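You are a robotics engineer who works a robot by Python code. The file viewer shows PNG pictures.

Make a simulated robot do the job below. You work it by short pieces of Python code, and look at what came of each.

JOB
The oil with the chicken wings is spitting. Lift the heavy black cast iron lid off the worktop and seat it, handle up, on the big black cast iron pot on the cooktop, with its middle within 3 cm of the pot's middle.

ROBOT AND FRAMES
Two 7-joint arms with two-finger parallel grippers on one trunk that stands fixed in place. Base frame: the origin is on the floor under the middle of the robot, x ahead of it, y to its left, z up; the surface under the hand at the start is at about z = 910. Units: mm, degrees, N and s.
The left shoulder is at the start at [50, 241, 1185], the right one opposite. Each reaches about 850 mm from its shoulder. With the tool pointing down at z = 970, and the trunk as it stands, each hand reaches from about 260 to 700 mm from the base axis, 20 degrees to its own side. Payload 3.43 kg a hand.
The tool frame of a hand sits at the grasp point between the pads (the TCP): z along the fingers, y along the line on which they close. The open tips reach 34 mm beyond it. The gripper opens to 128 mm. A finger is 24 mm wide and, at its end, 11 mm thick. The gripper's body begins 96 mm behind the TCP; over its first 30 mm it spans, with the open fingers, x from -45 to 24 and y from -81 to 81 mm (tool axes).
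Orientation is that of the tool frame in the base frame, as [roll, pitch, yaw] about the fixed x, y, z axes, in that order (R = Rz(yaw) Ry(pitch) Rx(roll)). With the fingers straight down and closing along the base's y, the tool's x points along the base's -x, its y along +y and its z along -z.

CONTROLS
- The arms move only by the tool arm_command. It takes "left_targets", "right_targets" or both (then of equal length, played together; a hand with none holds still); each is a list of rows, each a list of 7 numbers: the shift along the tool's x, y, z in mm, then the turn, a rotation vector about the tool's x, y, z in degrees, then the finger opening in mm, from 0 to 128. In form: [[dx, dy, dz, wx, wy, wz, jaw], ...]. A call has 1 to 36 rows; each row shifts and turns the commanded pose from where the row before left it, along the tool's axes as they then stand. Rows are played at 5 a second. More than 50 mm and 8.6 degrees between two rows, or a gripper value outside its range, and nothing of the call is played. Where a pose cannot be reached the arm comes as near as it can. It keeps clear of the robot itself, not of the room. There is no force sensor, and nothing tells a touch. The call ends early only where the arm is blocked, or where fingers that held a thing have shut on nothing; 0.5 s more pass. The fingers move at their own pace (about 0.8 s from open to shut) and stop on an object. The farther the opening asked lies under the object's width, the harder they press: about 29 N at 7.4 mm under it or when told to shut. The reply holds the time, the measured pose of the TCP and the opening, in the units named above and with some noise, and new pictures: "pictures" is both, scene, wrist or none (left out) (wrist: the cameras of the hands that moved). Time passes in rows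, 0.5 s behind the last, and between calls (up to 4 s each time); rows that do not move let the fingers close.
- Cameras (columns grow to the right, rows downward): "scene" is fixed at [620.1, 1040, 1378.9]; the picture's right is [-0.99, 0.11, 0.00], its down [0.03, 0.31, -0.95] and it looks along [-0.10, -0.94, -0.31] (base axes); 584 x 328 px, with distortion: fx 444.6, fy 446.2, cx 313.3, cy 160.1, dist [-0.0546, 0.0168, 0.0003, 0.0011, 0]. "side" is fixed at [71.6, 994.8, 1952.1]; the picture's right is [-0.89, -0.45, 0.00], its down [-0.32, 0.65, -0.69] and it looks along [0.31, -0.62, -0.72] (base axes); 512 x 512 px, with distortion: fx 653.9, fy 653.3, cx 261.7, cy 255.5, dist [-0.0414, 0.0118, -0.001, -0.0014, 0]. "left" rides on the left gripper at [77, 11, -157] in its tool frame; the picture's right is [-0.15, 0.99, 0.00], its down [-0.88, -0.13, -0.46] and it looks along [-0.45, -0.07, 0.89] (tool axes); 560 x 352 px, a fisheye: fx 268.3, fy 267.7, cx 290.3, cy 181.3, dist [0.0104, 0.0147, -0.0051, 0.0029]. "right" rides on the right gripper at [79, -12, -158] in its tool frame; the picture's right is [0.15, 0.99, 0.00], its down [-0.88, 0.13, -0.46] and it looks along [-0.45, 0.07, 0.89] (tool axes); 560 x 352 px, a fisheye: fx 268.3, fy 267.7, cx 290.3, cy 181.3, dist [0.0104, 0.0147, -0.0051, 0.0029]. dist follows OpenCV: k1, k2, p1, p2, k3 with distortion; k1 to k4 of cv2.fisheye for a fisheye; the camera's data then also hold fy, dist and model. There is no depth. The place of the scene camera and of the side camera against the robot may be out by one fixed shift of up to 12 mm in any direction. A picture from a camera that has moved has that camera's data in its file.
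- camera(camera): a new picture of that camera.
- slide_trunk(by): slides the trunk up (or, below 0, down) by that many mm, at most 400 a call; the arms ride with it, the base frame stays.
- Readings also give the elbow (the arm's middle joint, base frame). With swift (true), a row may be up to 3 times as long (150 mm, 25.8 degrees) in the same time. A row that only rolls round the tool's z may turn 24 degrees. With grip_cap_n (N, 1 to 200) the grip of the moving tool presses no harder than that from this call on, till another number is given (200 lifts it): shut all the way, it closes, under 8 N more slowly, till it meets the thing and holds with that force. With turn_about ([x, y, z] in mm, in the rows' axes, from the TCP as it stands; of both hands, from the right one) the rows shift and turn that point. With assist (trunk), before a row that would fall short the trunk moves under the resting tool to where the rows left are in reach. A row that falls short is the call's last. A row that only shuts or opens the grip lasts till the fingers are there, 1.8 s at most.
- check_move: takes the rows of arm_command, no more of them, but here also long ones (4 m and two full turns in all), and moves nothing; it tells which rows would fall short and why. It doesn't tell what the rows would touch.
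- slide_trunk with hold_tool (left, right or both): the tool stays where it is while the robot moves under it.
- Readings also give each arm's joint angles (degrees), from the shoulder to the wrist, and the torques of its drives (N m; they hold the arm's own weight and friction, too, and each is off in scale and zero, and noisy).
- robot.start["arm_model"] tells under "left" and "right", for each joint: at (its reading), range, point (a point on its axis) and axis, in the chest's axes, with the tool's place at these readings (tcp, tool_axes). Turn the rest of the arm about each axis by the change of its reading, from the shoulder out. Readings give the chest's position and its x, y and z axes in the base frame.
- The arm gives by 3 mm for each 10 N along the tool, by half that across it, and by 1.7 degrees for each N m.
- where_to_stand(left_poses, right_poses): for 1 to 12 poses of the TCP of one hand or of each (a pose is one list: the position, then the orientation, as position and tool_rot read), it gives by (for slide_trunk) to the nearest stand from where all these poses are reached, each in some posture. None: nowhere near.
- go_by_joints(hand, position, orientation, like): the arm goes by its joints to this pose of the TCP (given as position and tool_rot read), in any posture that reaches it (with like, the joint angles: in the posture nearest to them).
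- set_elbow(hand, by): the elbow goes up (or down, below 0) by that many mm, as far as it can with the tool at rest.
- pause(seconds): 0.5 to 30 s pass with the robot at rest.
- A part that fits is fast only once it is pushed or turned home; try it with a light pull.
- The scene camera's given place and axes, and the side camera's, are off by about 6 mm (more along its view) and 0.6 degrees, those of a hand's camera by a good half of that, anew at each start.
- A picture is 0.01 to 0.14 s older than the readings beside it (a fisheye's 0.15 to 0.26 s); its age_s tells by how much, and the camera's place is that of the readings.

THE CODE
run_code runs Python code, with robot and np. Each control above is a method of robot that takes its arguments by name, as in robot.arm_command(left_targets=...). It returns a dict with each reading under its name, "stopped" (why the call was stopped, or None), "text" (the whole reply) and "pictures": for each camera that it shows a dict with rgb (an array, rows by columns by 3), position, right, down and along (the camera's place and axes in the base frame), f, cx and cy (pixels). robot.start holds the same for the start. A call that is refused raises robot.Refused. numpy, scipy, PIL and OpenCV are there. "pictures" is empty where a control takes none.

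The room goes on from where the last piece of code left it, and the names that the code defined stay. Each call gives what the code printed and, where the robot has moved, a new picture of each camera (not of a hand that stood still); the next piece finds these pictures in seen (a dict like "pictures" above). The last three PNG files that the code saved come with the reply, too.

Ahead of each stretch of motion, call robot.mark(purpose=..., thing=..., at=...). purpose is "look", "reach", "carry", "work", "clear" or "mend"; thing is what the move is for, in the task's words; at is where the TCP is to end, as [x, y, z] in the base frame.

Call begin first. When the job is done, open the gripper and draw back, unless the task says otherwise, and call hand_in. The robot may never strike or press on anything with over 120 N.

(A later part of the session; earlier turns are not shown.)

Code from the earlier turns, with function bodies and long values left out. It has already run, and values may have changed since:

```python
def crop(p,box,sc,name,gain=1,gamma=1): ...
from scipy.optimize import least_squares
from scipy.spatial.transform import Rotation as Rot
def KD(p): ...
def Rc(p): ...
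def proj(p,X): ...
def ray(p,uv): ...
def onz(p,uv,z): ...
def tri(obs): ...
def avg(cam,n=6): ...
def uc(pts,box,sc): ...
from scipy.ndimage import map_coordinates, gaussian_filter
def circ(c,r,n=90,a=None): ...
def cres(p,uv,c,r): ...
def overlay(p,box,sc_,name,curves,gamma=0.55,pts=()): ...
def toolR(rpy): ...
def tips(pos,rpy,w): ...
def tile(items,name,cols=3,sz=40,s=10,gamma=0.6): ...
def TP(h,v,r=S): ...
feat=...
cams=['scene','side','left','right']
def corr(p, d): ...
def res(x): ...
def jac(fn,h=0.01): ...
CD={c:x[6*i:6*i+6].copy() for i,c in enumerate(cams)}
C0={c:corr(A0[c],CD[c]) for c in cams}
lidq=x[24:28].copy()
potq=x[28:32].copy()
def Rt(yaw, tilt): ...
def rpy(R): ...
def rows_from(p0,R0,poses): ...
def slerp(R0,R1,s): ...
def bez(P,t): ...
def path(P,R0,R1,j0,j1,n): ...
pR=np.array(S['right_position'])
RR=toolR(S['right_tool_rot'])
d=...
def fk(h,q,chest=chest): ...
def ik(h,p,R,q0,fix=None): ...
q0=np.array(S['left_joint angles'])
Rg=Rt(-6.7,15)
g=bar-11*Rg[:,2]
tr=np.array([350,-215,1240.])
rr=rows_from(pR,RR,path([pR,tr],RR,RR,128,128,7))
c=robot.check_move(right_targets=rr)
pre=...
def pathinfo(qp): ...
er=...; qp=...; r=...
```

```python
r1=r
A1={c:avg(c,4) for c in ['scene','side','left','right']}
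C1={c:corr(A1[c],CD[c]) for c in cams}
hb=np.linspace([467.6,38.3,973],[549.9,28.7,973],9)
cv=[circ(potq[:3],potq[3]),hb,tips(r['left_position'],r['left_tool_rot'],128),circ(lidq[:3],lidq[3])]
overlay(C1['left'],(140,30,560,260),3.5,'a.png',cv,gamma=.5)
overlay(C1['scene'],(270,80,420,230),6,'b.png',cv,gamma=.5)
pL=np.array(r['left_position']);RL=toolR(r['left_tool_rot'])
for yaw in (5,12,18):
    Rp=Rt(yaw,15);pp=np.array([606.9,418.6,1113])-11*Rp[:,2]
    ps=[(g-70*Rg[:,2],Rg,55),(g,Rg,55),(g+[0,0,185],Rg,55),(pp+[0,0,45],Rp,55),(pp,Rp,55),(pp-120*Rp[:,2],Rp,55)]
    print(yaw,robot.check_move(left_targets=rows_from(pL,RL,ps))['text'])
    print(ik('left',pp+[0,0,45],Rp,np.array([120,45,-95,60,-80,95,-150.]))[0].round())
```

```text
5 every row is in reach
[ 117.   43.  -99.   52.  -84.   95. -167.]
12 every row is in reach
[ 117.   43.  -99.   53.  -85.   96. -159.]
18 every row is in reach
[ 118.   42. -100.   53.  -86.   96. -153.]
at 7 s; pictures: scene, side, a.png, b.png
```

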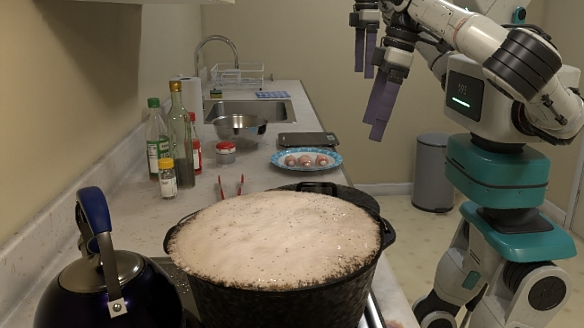

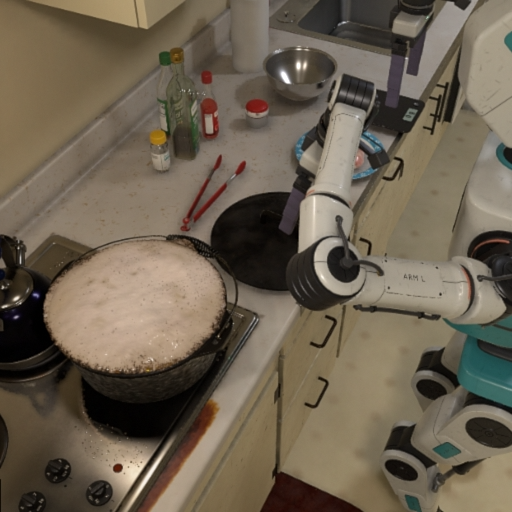

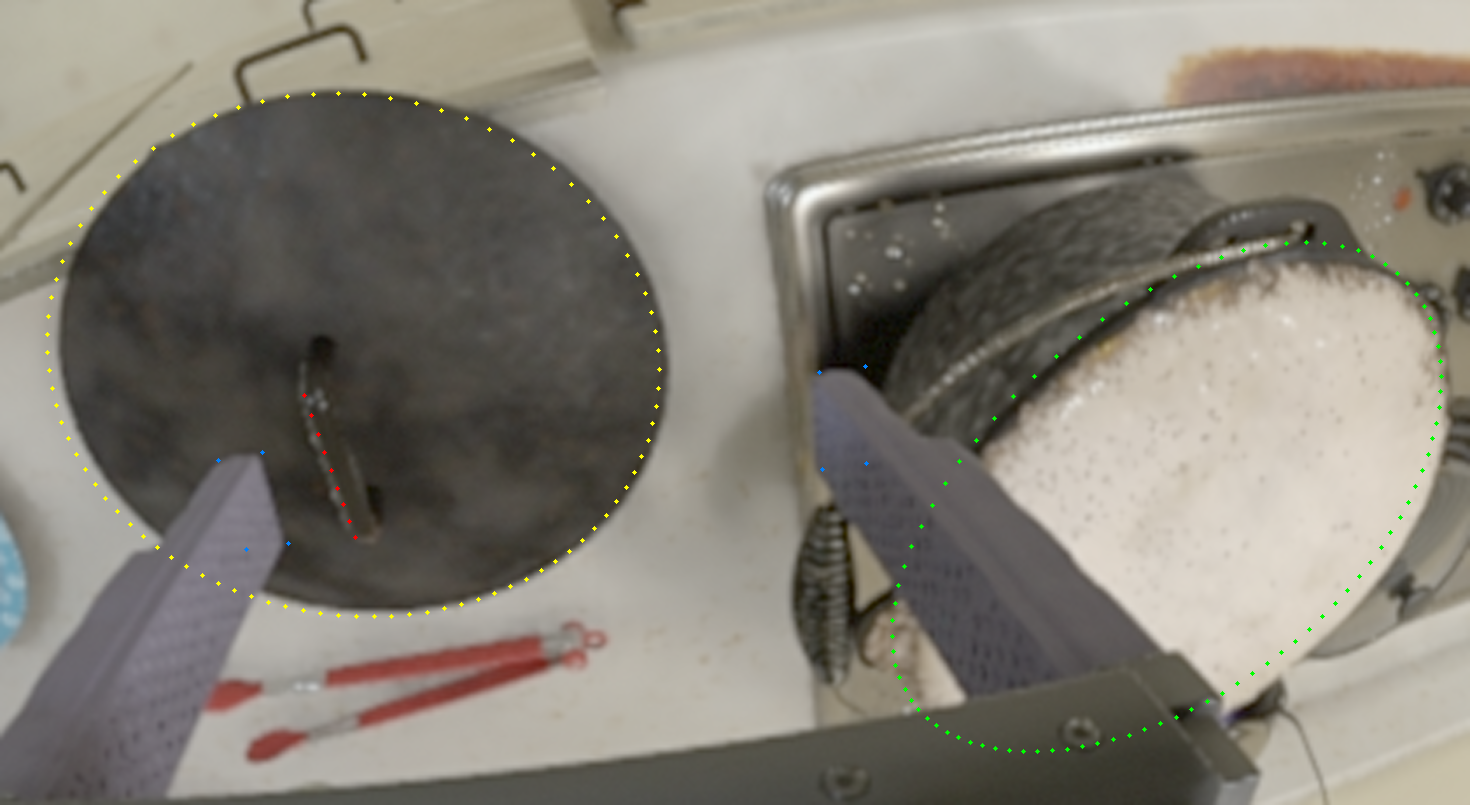

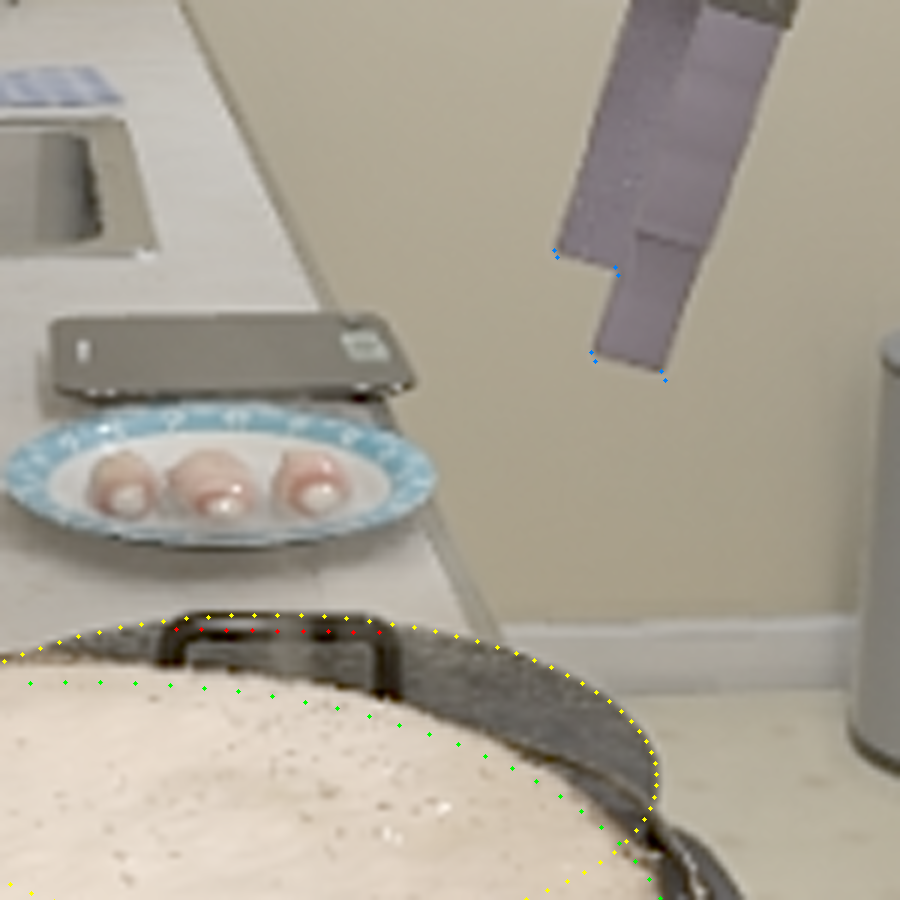

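```python
bar=np.array([508.3,35.,974.]);g=bar-11*Rg[:,2]
pre=g-45*Rg[:,2]
ps=path([pL,pre-70*Rg[:,2],pre],RL,Rg,128,50,9)
r=robot.arm_command(left_targets=rows_from(pL,RL,ps));print(r['text']);r2=r
A2={c:avg(c,4) for c in ['scene','side','left','right']}
C2={c:corr(A2[c],CD[c]) for c in cams}
cv=[circ(potq[:3],potq[3]),hb,tips(r['left_position'],r['left_tool_rot'],r['left_width']),circ(lidq[:3],lidq[3])]
overlay(C2['left'],(140,0,460,260),4,'a.png',cv,gamma=.5)
overlay(C2['scene'],(250,120,400,230),7,'b.png',cv,gamma=.5)
overlay(C2['right'],(310,100,490,260),6,'c.png',cv,gamma=.5)
```

```text
clock: 9.2
left_position: [496.8, 34.8, 1028.7]
left_tool_rot: [179.8, 14.8, 172.9]
left_width: 49.7
left_joint angles: [103.8, 19.7, -94.1, 95.3, -91.0, 84.1, -111.1]
left_joint torques: [12.67, 1.14, 4.29, -1.44, -0.27, -0.15, 0.06]
left_elbow: [337.6, 326.8, 1256.3]
right_position: [351.1, -212.3, 1239.4]
right_tool_rot: [-180.0, 0.1, -180.0]
right_width: 128.0
right_joint angles: [142.1, 45.2, -100.7, 101.1, -48.4, 108.6, -120.4]
right_joint torques: [6.18, -2.94, 6.18, -5.44, 0.05, -0.03, -0.02]
right_elbow: [195.9, -446.6, 1368.1]
left joints allow a turn about the tool's z of: [60.0, -280.0]
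trunk travel left (down, up): [-356.0, 45.0]
chest position: [-0.5, 0.1, 1185.6]
chest axes: [[1.0, 0.0, -0.0001], [0.0, 1.0, 0.0], [0.0001, 0.0, 1.0]]
at 9 s; pictures: scene, left, side, a.png, b.png, c.png
```

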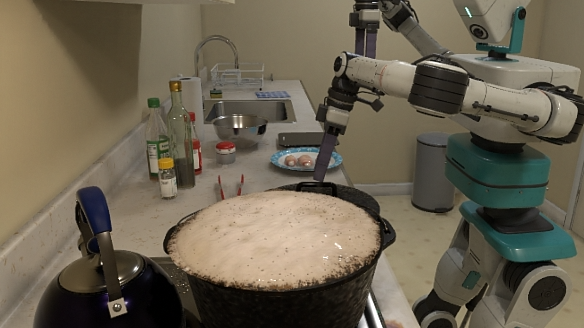

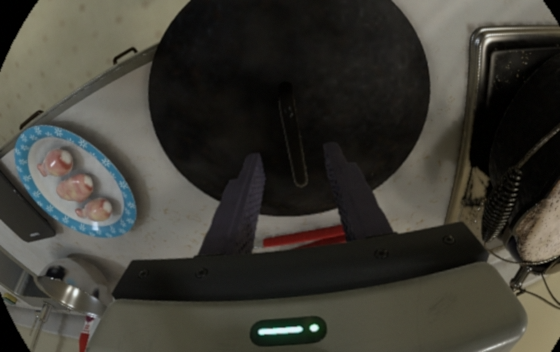

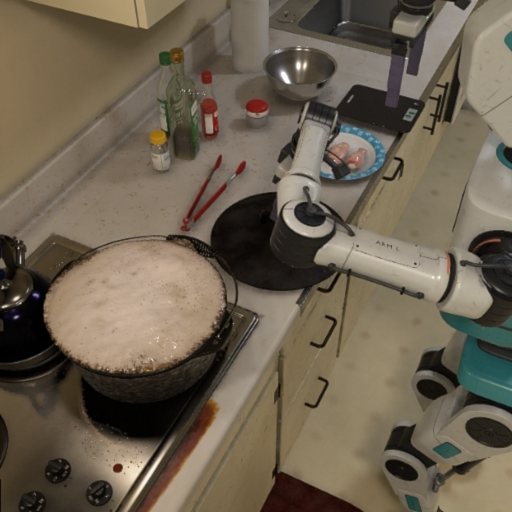

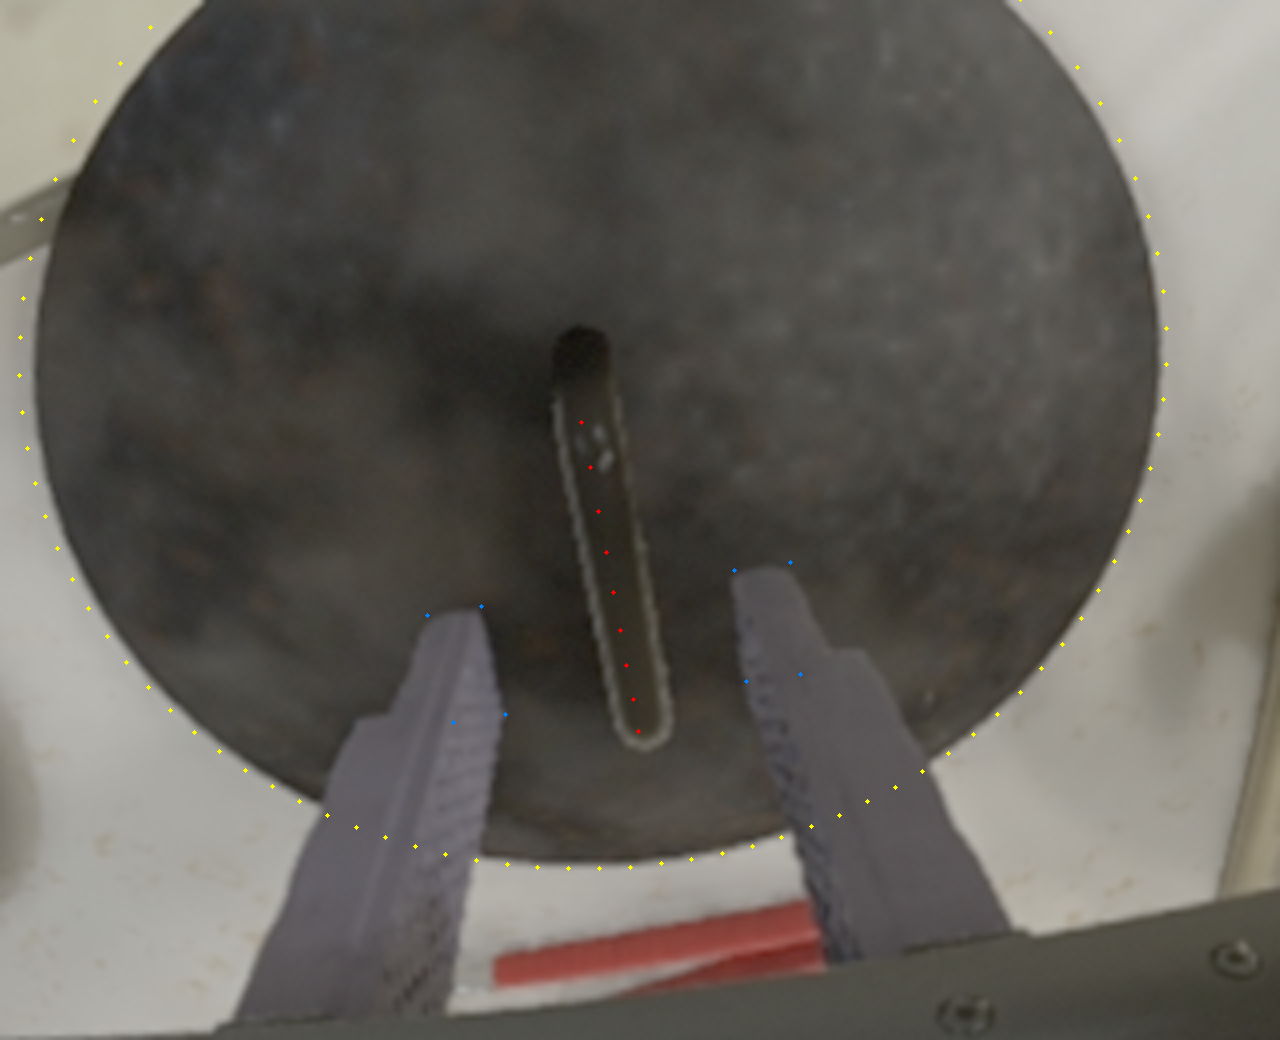

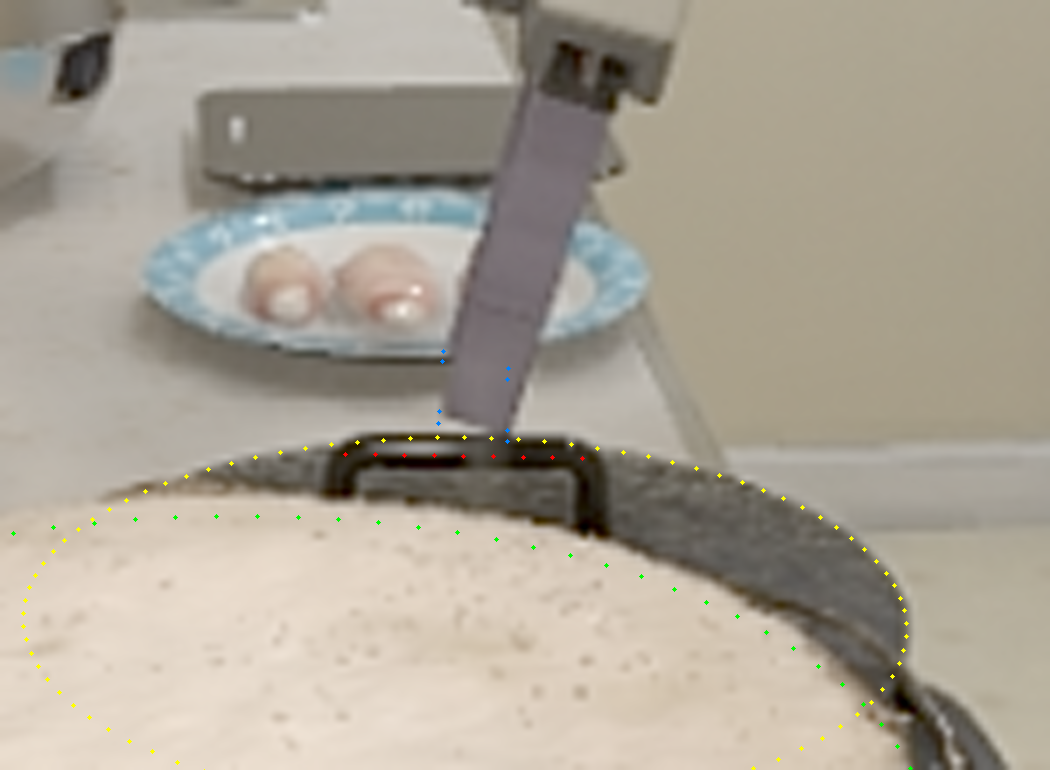

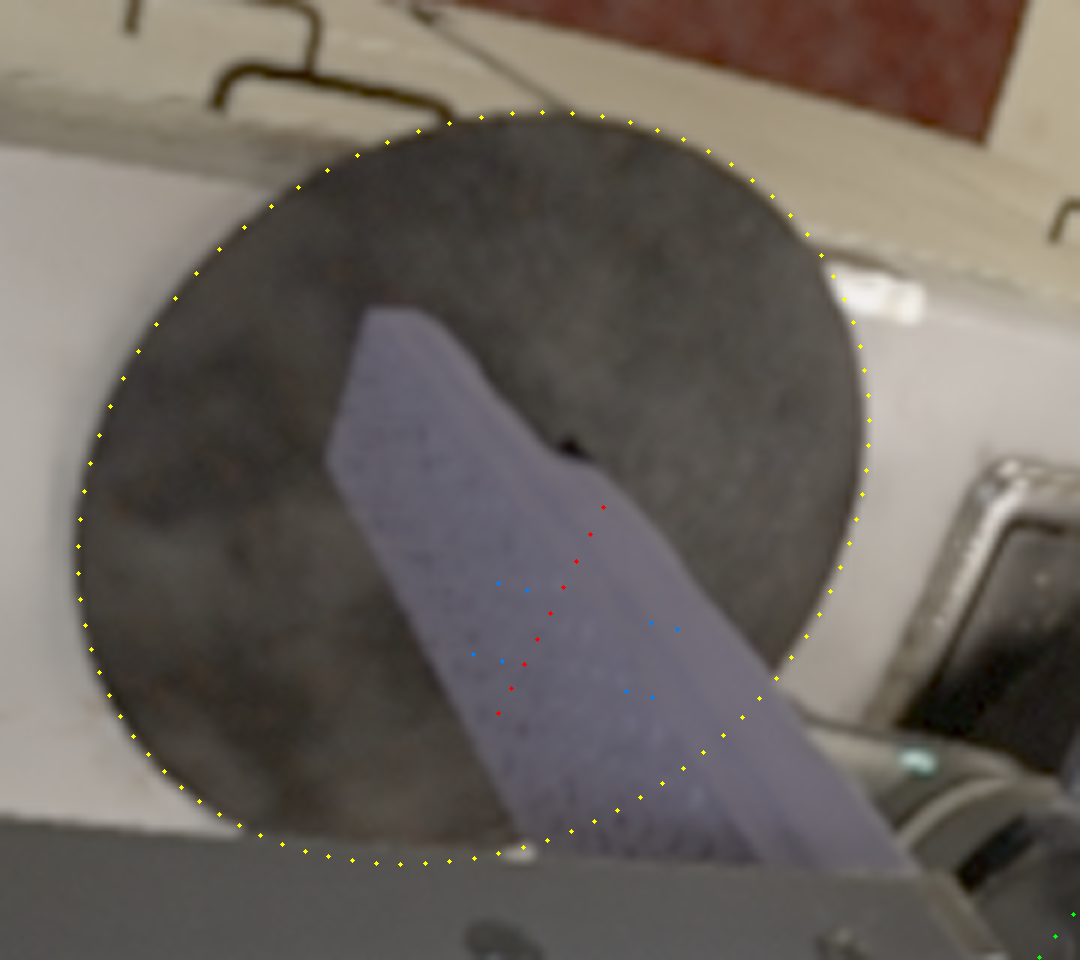

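```python
def edges(p,c,r,n=72,w=6,thr=25):
    im=gaussian_filter(p['rgb'].mean(2).astype(float),0.6)
    C=proj(p,circ(c,r,n));T=np.roll(C,-1,0)-np.roll(C,1,0);T/=np.linalg.norm(T,axis=1,keepdims=True)
    N=np.c_[T[:,1],-T[:,0]]
    if ((C-C.mean(0))*N).sum()<0:N=-N
    s=np.arange(-w,w+.01,.25);o=[]
    for u,nn in zip(C,N):
        P=u+s[:,None]*nn
        if P.min()<1 or P[:,0].max()>im.shape[1]-2 or P[:,1].max()>im.shape[0]-2: continue
        v=map_coordinates(im,[P[:,1],P[:,0]],order=1)
        if v[:3].mean()>40 or v[-3:].mean()<75: continue
        gr=np.gradient(gaussian_filter(v,2));i=gr.argmax()
        if 3<i<len(s)-4:o.append(P[i])
    return np.array(o)
views={'l0':C0['left'],'l1':C1['left'],'l2':C2['left'],'r0':C0['right'],'r1':C1['right'],'s0':C0['side']}
E={k:edges(p,lidq[:3],154) for k,p in views.items()}
for z in (914,918,922):
  for k,p in views.items():
    X=onz(p,E[k],z)
    f=least_squares(lambda q:np.hypot(X[:,0]-q[0],X[:,1]-q[1])-q[2],[500,30,150],loss='cauchy',f_scale=.7)
    print(z,k,len(X),f.x.round(1),np.median(np.abs(f.fun)).round(2))
print(tri([(C2['left'],uc((581,352),(140,0),4)),(C1['left'],uc((321,349),(140,30),3.5)),(C0['side'],np.array(feat['foot']['side'])),(C0['right'],np.array(feat['foot']['right'])),(C2['right'],uc((570,452),(310,100),6))]))
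for z in (970,974,978): print(onz(C2['left'],uc([(590,425),(642,722)],(140,0),4),z).round(1))
```

```text
914 l0 31 [510.3  32.2 157.3] 0.34
914 l1 61 [510.   38.8 156.4] 0.28
914 l2 48 [511.8  34.3 155.8] 0.12
914 r0 54 [510.5  34.6 157.4] 0.27
914 r1 45 [510.3  34.  157.1] 0.21
914 s0 46 [509.3  30.5 157.9] 0.25
918 l0 31 [507.7  34.1 155.9] 0.34
918 l1 61 [507.7  40.1 154.8] 0.28
918 l2 48 [509.7  34.7 153.3] 0.12
918 r0 54 [508.8  34.1 156.2] 0.27
918 r1 45 [508.4  31.9 155.8] 0.21
918 s0 46 [507.7  34.2 157.3] 0.25
922 l0 31 [505.   36.  154.6] 0.33
922 l1 61 [505.3  41.5 153.2] 0.28
922 l2 48 [507.6  35.1 150.8] 0.12
922 r0 54 [507.1  33.6 154.9] 0.27
922 r1 45 [506.5  29.8 154.5] 0.2
922 s0 46 [506.   37.9 156.7] 0.25
(array([464.54934239,  39.52605933, 940.40158368]), [array([-0.5, -1.6]), array([-1.7,  0.1]), array([-0.6,  0.7]), array([-0. ,  0.6]), array([0.5, 0.5])])
[[470.2  39.4 970. ]
 [549.9  29.8 970. ]]
[[468.3  39.8 974. ]
 [546.4  30.4 974. ]]
[[466.4  40.2 978. ]
 [542.8  31.  978. ]]
at 9 s; pictures: none, as the robot has not moved
```

```python
bar=np.array([509.8,34.8,974.]);g=bar-8.5*Rg[:,2]
pL=np.array(r['left_position']);RL=toolR(r['left_tool_rot'])
robot.mark(purpose='reach',thing='handle of the cast iron lid',at=g.tolist())
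ps=path([pL,g],RL,Rg,50,36,5)+[(g,Rg,0)]
r=robot.arm_command(left_targets=rows_from(pL,RL,ps));print(g,r['text']);r3=r
A3={c:avg(c,3) for c in ['scene','left']}
C3={c:corr(A3[c],CD[c]) for c in A3}
cv=[hb,tips(r['left_position'],r['left_tool_rot'],r['left_width']),circ([510,34.5,916],155.5)]
overlay(C3['left'],(100,0,480,260),3.5,'a.png',cv,gamma=.5)
overlay(C3['scene'],(250,120,400,230),7,'b.png',cv,gamma=.5)
```

```text
[507.61506243  35.05667117 982.21036952] clock: 11.2
left_position: [505.8, 36.8, 983.4]
left_tool_rot: [-179.8, 15.5, 173.7]
left_width: 12.7
left_joint angles: [99.3, 19.7, -97.1, 95.1, -96.0, 79.6, -109.9]
left_joint torques: [13.48, -0.49, 4.83, -0.87, -0.22, -0.41, -0.15]
left_elbow: [344.6, 326.4, 1233.1]
right_position: [351.1, -212.2, 1239.4]
right_tool_rot: [-180.0, 0.1, -180.0]
right_width: 128.0
right_joint angles: [142.1, 45.2, -100.7, 101.1, -48.4, 108.6, -120.4]
right_joint torques: [6.31, -2.78, 6.19, -5.3, 0.05, -0.02, 0.01]
right_elbow: [195.9, -446.6, 1368.1]
left joints allow a turn about the tool's z of: [60.0, -280.0]
trunk travel left (down, up): [-356.0, 45.0]
chest position: [-0.6, 0.2, 1185.6]
chest axes: [[1.0, 0.0, 0.0], [0.0, 1.0, -0.0001], [0.0, 0.0001, 1.0]]
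at 11 s; pictures: scene, left, side, a.png, b.png
```

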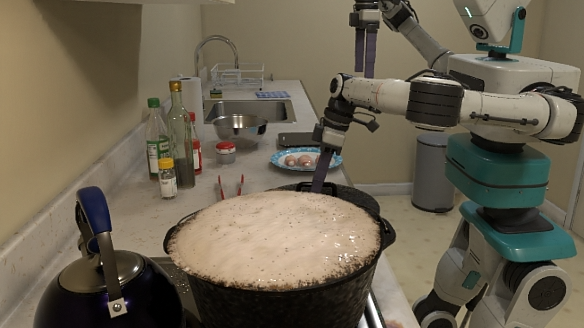

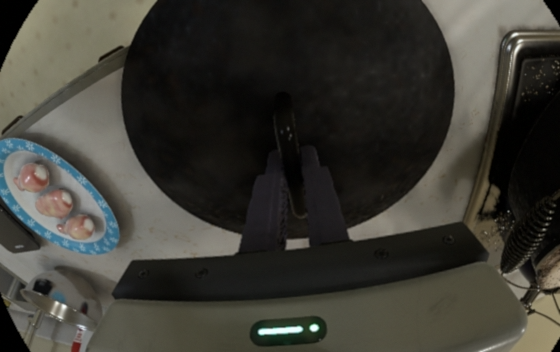

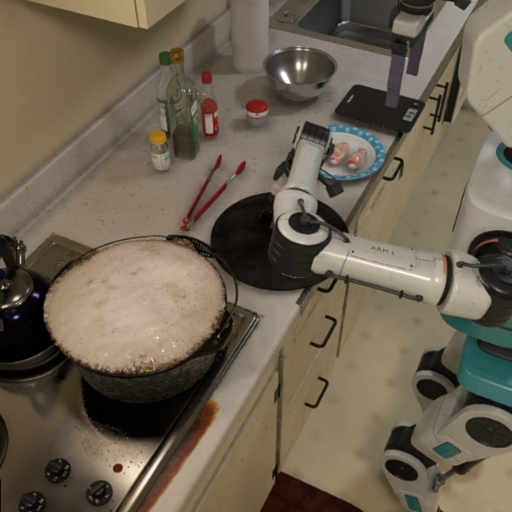

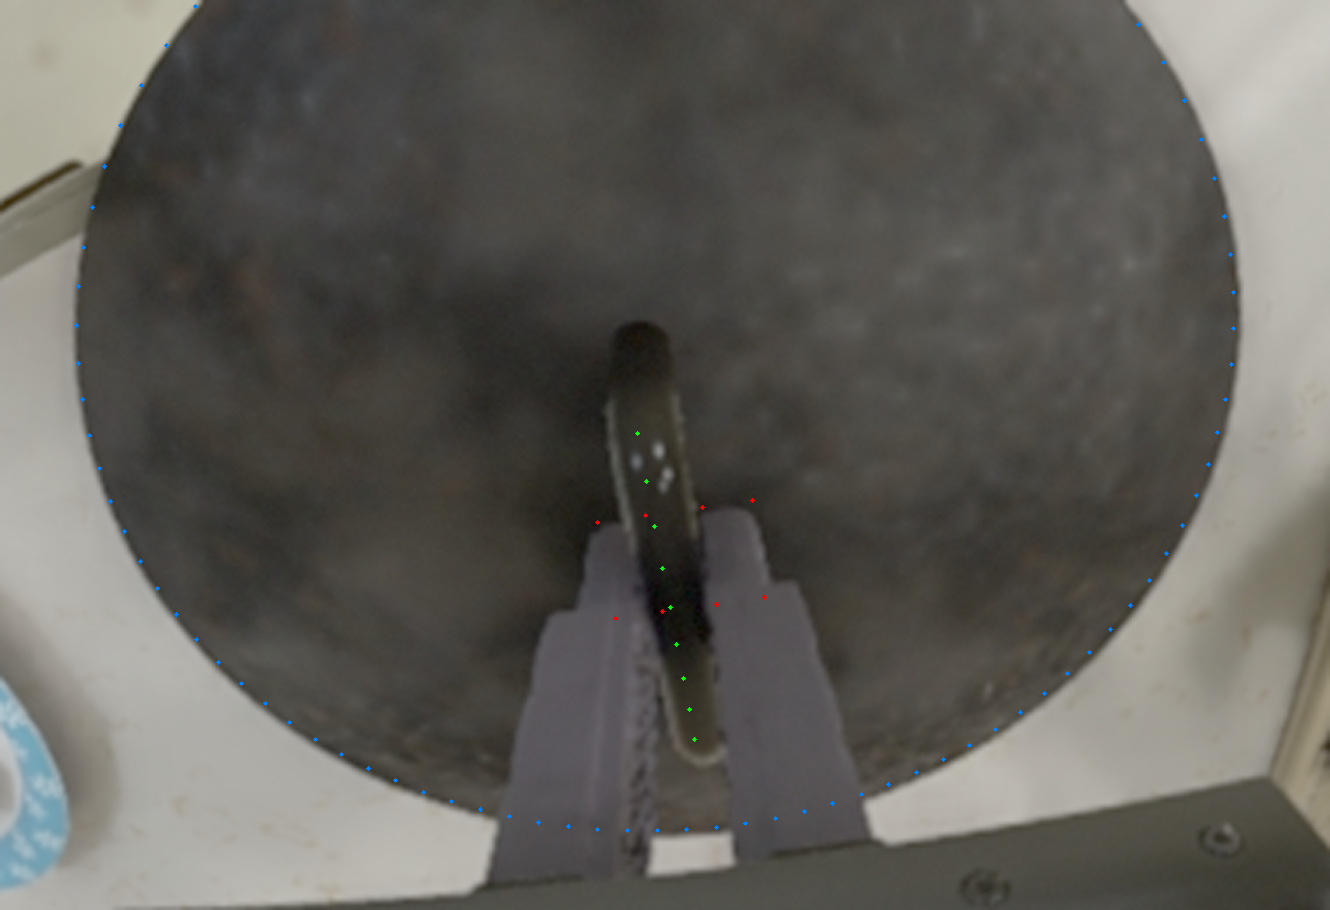

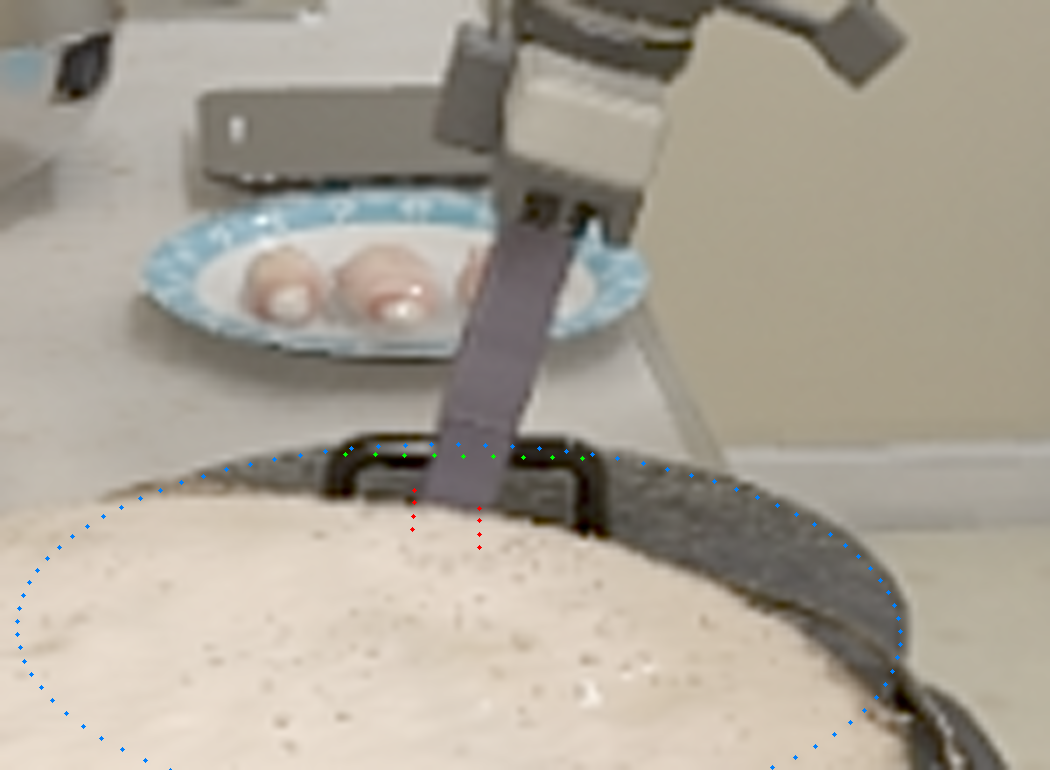

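```python
Rp=Rt(12,15);pp=np.array([607,419,1114])-8.5*Rp[:,2]
robot.mark(purpose='carry',thing='cast iron lid onto the big cast iron pot',at=pp.tolist())
cmd=g+[0,0,35]
r=robot.arm_command(left_targets=rows_from(g,Rg,path([g,cmd],Rg,Rg,0,0,5)));print(r['text']);r4=r
A4={c:avg(c,3) for c in cams}
C4={c:corr(A4[c],CD[c]) for c in A4}
R3=toolR(r3['left_tool_rot']);p3=np.array(r3['left_position'])
lidT=(circ([510,34.5,916],155.5)-p3)@R3;hbT=(hb-p3)@R3
def held(r,X): return np.array(r['left_position'])+X@toolR(r['left_tool_rot']).T
cv=[held(r,hbT),tips(r['left_position'],r['left_tool_rot'],r['left_width']),held(r,lidT)]
overlay(C4['left'],(100,0,480,260),3.5,'a.png',cv,gamma=.5)
overlay(C4['scene'],(250,120,400,230),7,'b.png',cv,gamma=.5)
```

```text
clock: 12.7
left_position: [509.0, 37.3, 1008.0]
left_tool_rot: [180.0, 15.0, 173.5]
left_width: 13.0
left_joint angles: [101.6, 19.6, -95.2, 94.0, -93.3, 82.2, -111.6]
left_joint torques: [24.48, 1.21, 10.53, -3.56, -1.41, -0.72, 0.01]
left_elbow: [343.4, 325.0, 1240.7]
right_position: [352.9, -212.0, 1238.9]
right_tool_rot: [-180.0, -0.1, -180.0]
right_width: 128.0
right_joint angles: [142.1, 45.2, -100.6, 101.1, -48.3, 108.7, -120.5]
right_joint torques: [6.02, -2.55, 6.43, -5.15, 0.07, -0.05, -0.01]
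right_elbow: [195.9, -446.6, 1368.1]
left joints allow a turn about the tool's z of: [60.0, -280.0]
trunk travel left (down, up): [-356.0, 45.0]
chest position: [0.9, -0.4, 1184.8]
chest axes: [[1.0, 0.0, -0.0022], [0.0, 1.0, -0.0003], [0.0022, 0.0003, 1.0]]
at 13 s; pictures: scene, left, side, a.png, b.png
```

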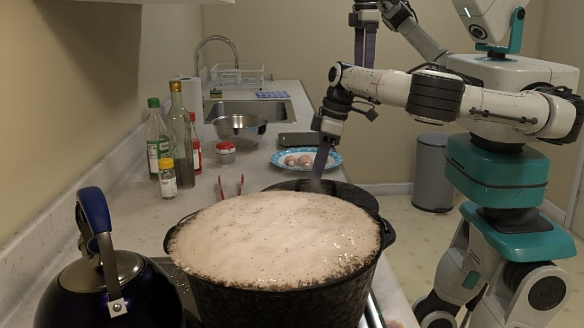

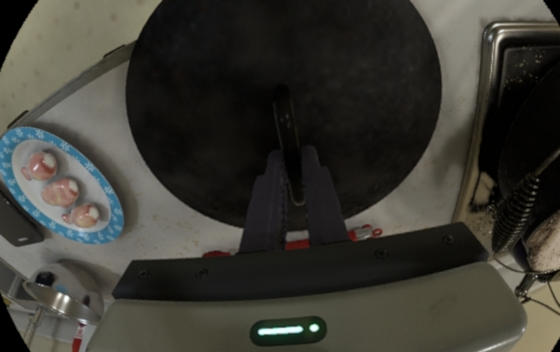

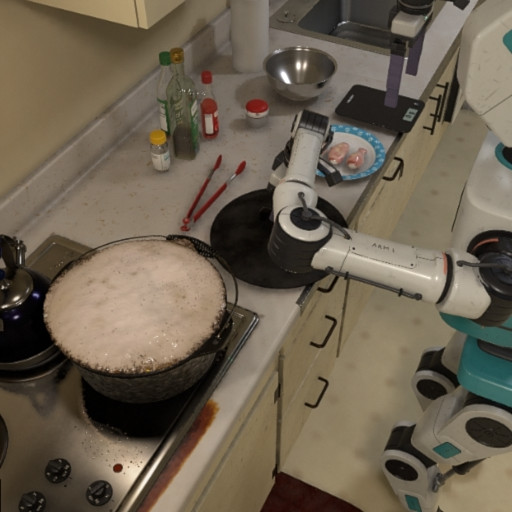

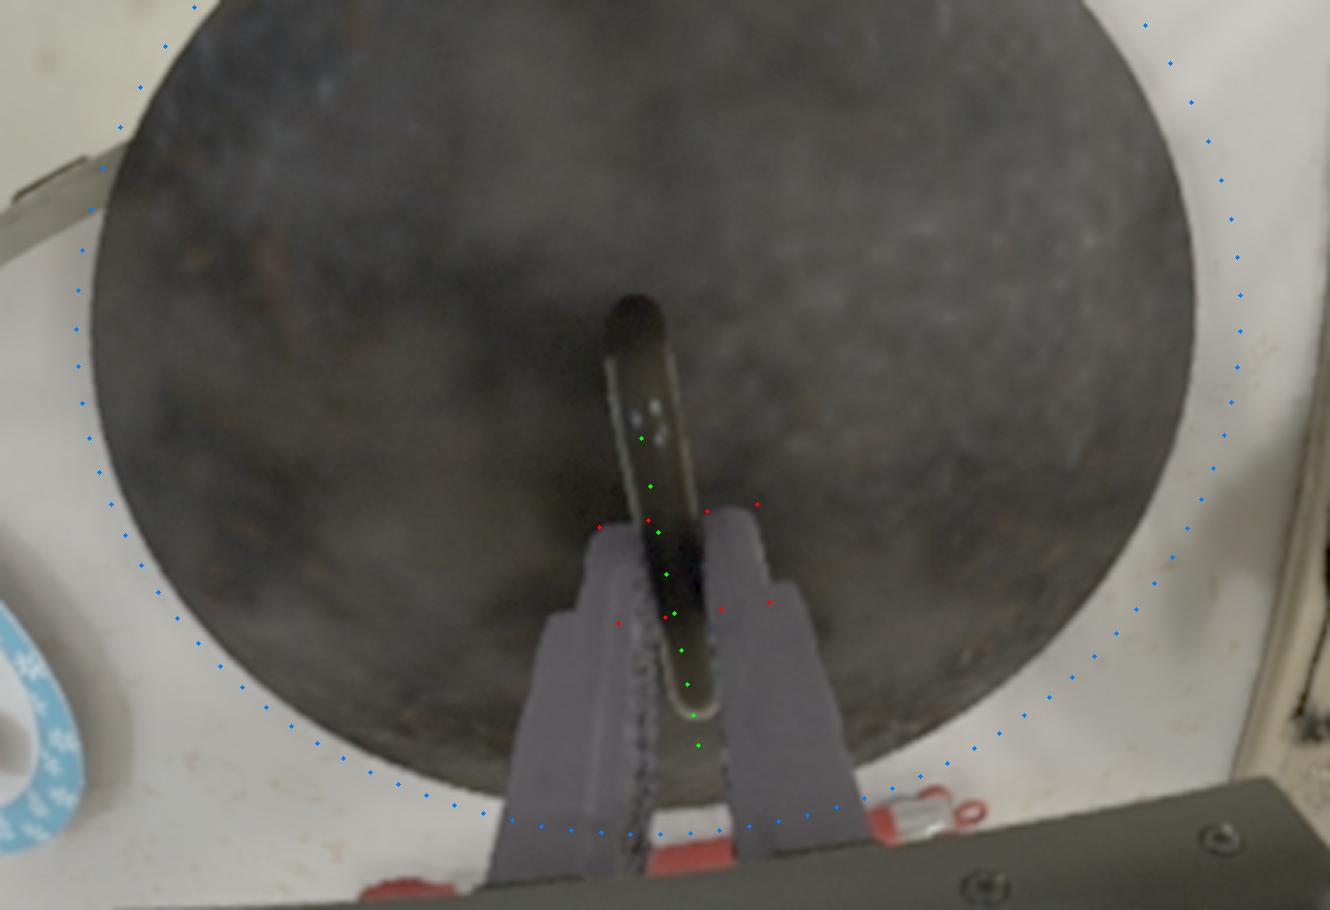

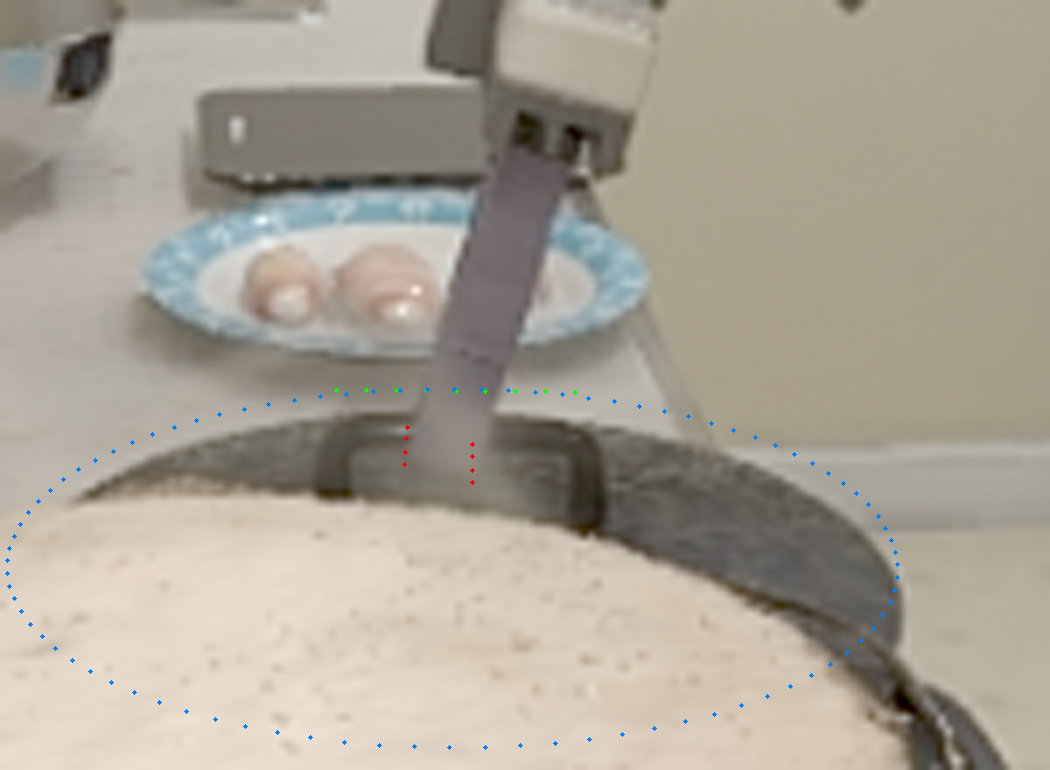

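```python
def circ3(q,r,n=720):
    a=np.linspace(0,2*np.pi,n,endpoint=False)
    return np.array(q[:3])+np.c_[r*np.cos(a),r*np.sin(a),0*a]@Rot.from_rotvec([q[3],q[4],0],degrees=True).as_matrix().T
def cres3(p,uv,q,r):
    C=proj(p,circ3(q,r));T=np.roll(C,-1,0)-np.roll(C,1,0);T/=np.linalg.norm(T,axis=1,keepdims=True)
    i=((C[None]-uv[:,None])**2).sum(2).argmin(1);d_=uv-C[i];return d_[:,0]*T[i,1]-d_[:,1]*T[i,0]
def fitlid(Cs,c0,w=7):
    Es=[edges(p,c0,155.5,w=w) for p in Cs]
    fn=lambda q:np.concatenate([cres3(p,e,q,155.5) for p,e in zip(Cs,Es) if len(e)])
    f=least_squares(fn,np.r_[c0,0,0],jac=jac(fn),loss='cauchy')
    return f.x.round(1),[len(e) for e in Es],np.median(np.abs(f.fun)).round(2)
print(fitlid([C3['left'],C2['right'],C2['side']],[510,34.5,916]))
print(fitlid([C4['left'],C4['right'],C4['side']],[512,32,924]))
def load(ra,rb):
    q=np.array(rb['left_joint angles']);P,Q,pts,axs=fk('left',q)
    J=np.array([np.cross(a,(P-p)/1000) for a,p in zip(axs,pts)])
    dt=np.array(rb['left_joint torques'])-ra['left_joint torques']
    return J[:,2].round(3),dt,np.linalg.lstsq(J,dt,rcond=None)[0]
print(load(r2,r4))
B=avg('left',3);print(np.abs(B['rgb']-A4['left']['rgb']).mean())
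crop(B,(240,70,340,240),6,'a.png',gamma=.45)
crop(avg('scene',3),(280,150,360,205),12,'b.png',gamma=.6)
crop(A4['side'],(200,180,360,300),6,'c.png',gamma=.6)
```

```text
(array([508.6,  34.9, 918.1,  -0.1,  -1. ]), [46, 44, 41], np.float64(0.35))
(array([511.1,  33.5, 926.1,  -2. ,  -0.8]), [46, 40, 38], np.float64(0.29))
(array([ 0.457,  0.041,  0.342, -0.063, -0.057, -0.023,  0.   ]), array([11.81,  0.07,  6.24, -2.12, -1.14, -0.57, -0.05]), array([ 1.21733703, -0.20028773, 22.58840935]))
1.179801361832612
at 13 s; pictures: a.png, b.png, c.png
```

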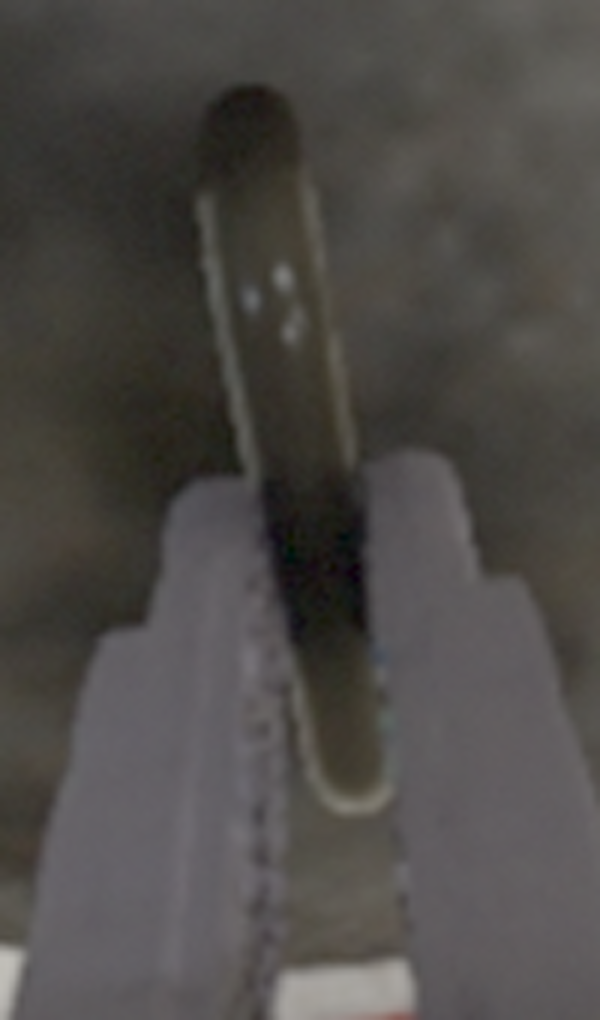

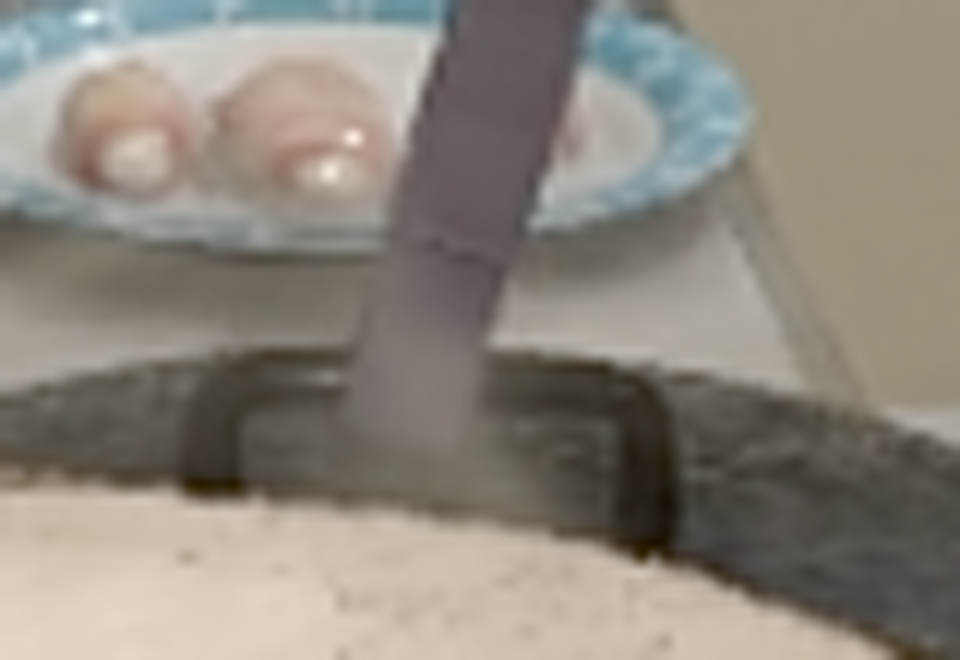

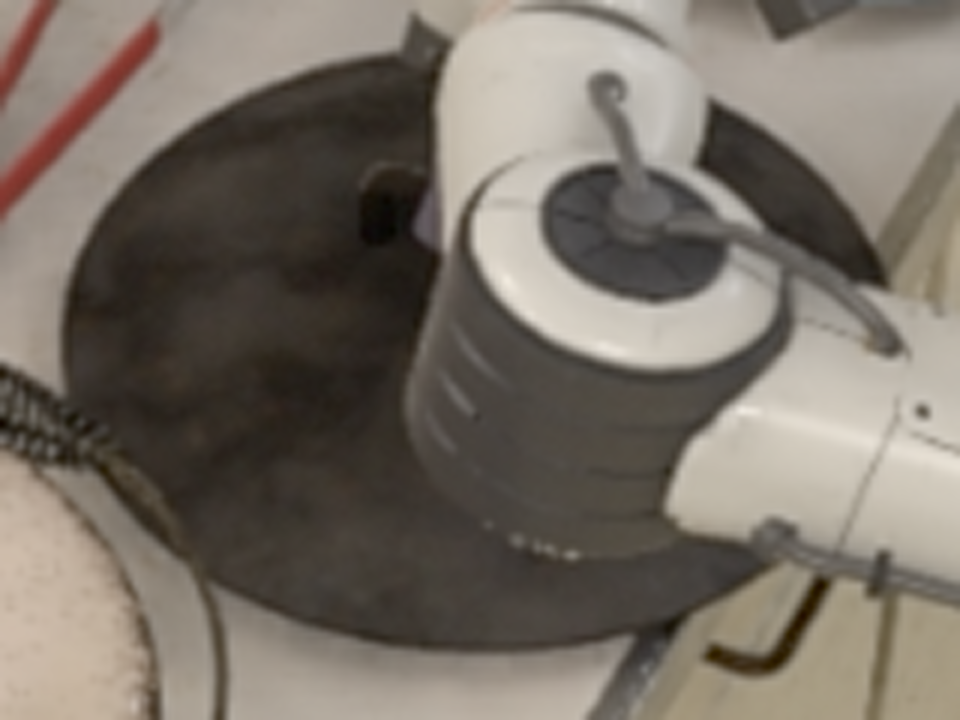

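```python
r=robot.pause(seconds=0.5);print(r['text']);r5=r
A5={c:avg(c,3) for c in cams};C5={c:corr(A5[c],CD[c]) for c in A5}
print(fitlid([C5['left'],C5['right'],C5['side']],[511,33,924]))
print(load(r2,r5))
crop(A5['left'],(240,70,340,240),6,'a.png',gamma=.45)
```

```text
clock: 13.2
left_position: [507.8, 34.7, 1021.8]
left_tool_rot: [-179.5, 15.9, 173.4]
left_width: 0.0
left_joint angles: [102.4, 19.8, -94.4, 94.0, -92.8, 82.5, -111.7]
left_joint torques: [12.65, 0.16, 4.18, -1.19, -0.27, -0.01, 0.06]
left_elbow: [345.2, 326.9, 1250.1]
right_position: [350.2, -213.2, 1239.6]
right_tool_rot: [-180.0, 0.1, -180.0]
right_width: 128.0
right_joint angles: [142.0, 45.3, -100.7, 101.3, -48.4, 108.5, -120.4]
right_joint torques: [5.84, -2.63, 5.88, -4.87, -0.04, -0.12, 0.04]
right_elbow: [194.3, -447.0, 1366.9]
trunk travel left (down, up): [-356.0, 45.0]
chest position: [0.1, 0.5, 1185.7]
chest axes: [[1.0, 0.0, 0.0006], [0.0, 1.0, 0.0001], [-0.0006, -0.0001, 1.0]]
(array([509. ,  34.3, 917.9,   0.1,  -0.8]), [47, 45, 35], np.float64(0.4))
(array([ 0.459,  0.044,  0.344, -0.067, -0.058, -0.026,  0.   ]), array([-0.02, -0.98, -0.11,  0.25,  0.  ,  0.14,  0.  ]), array([-0.57066124, -1.09381833, -0.31143749]))
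at 13 s; pictures: scene, left, side, a.png
```

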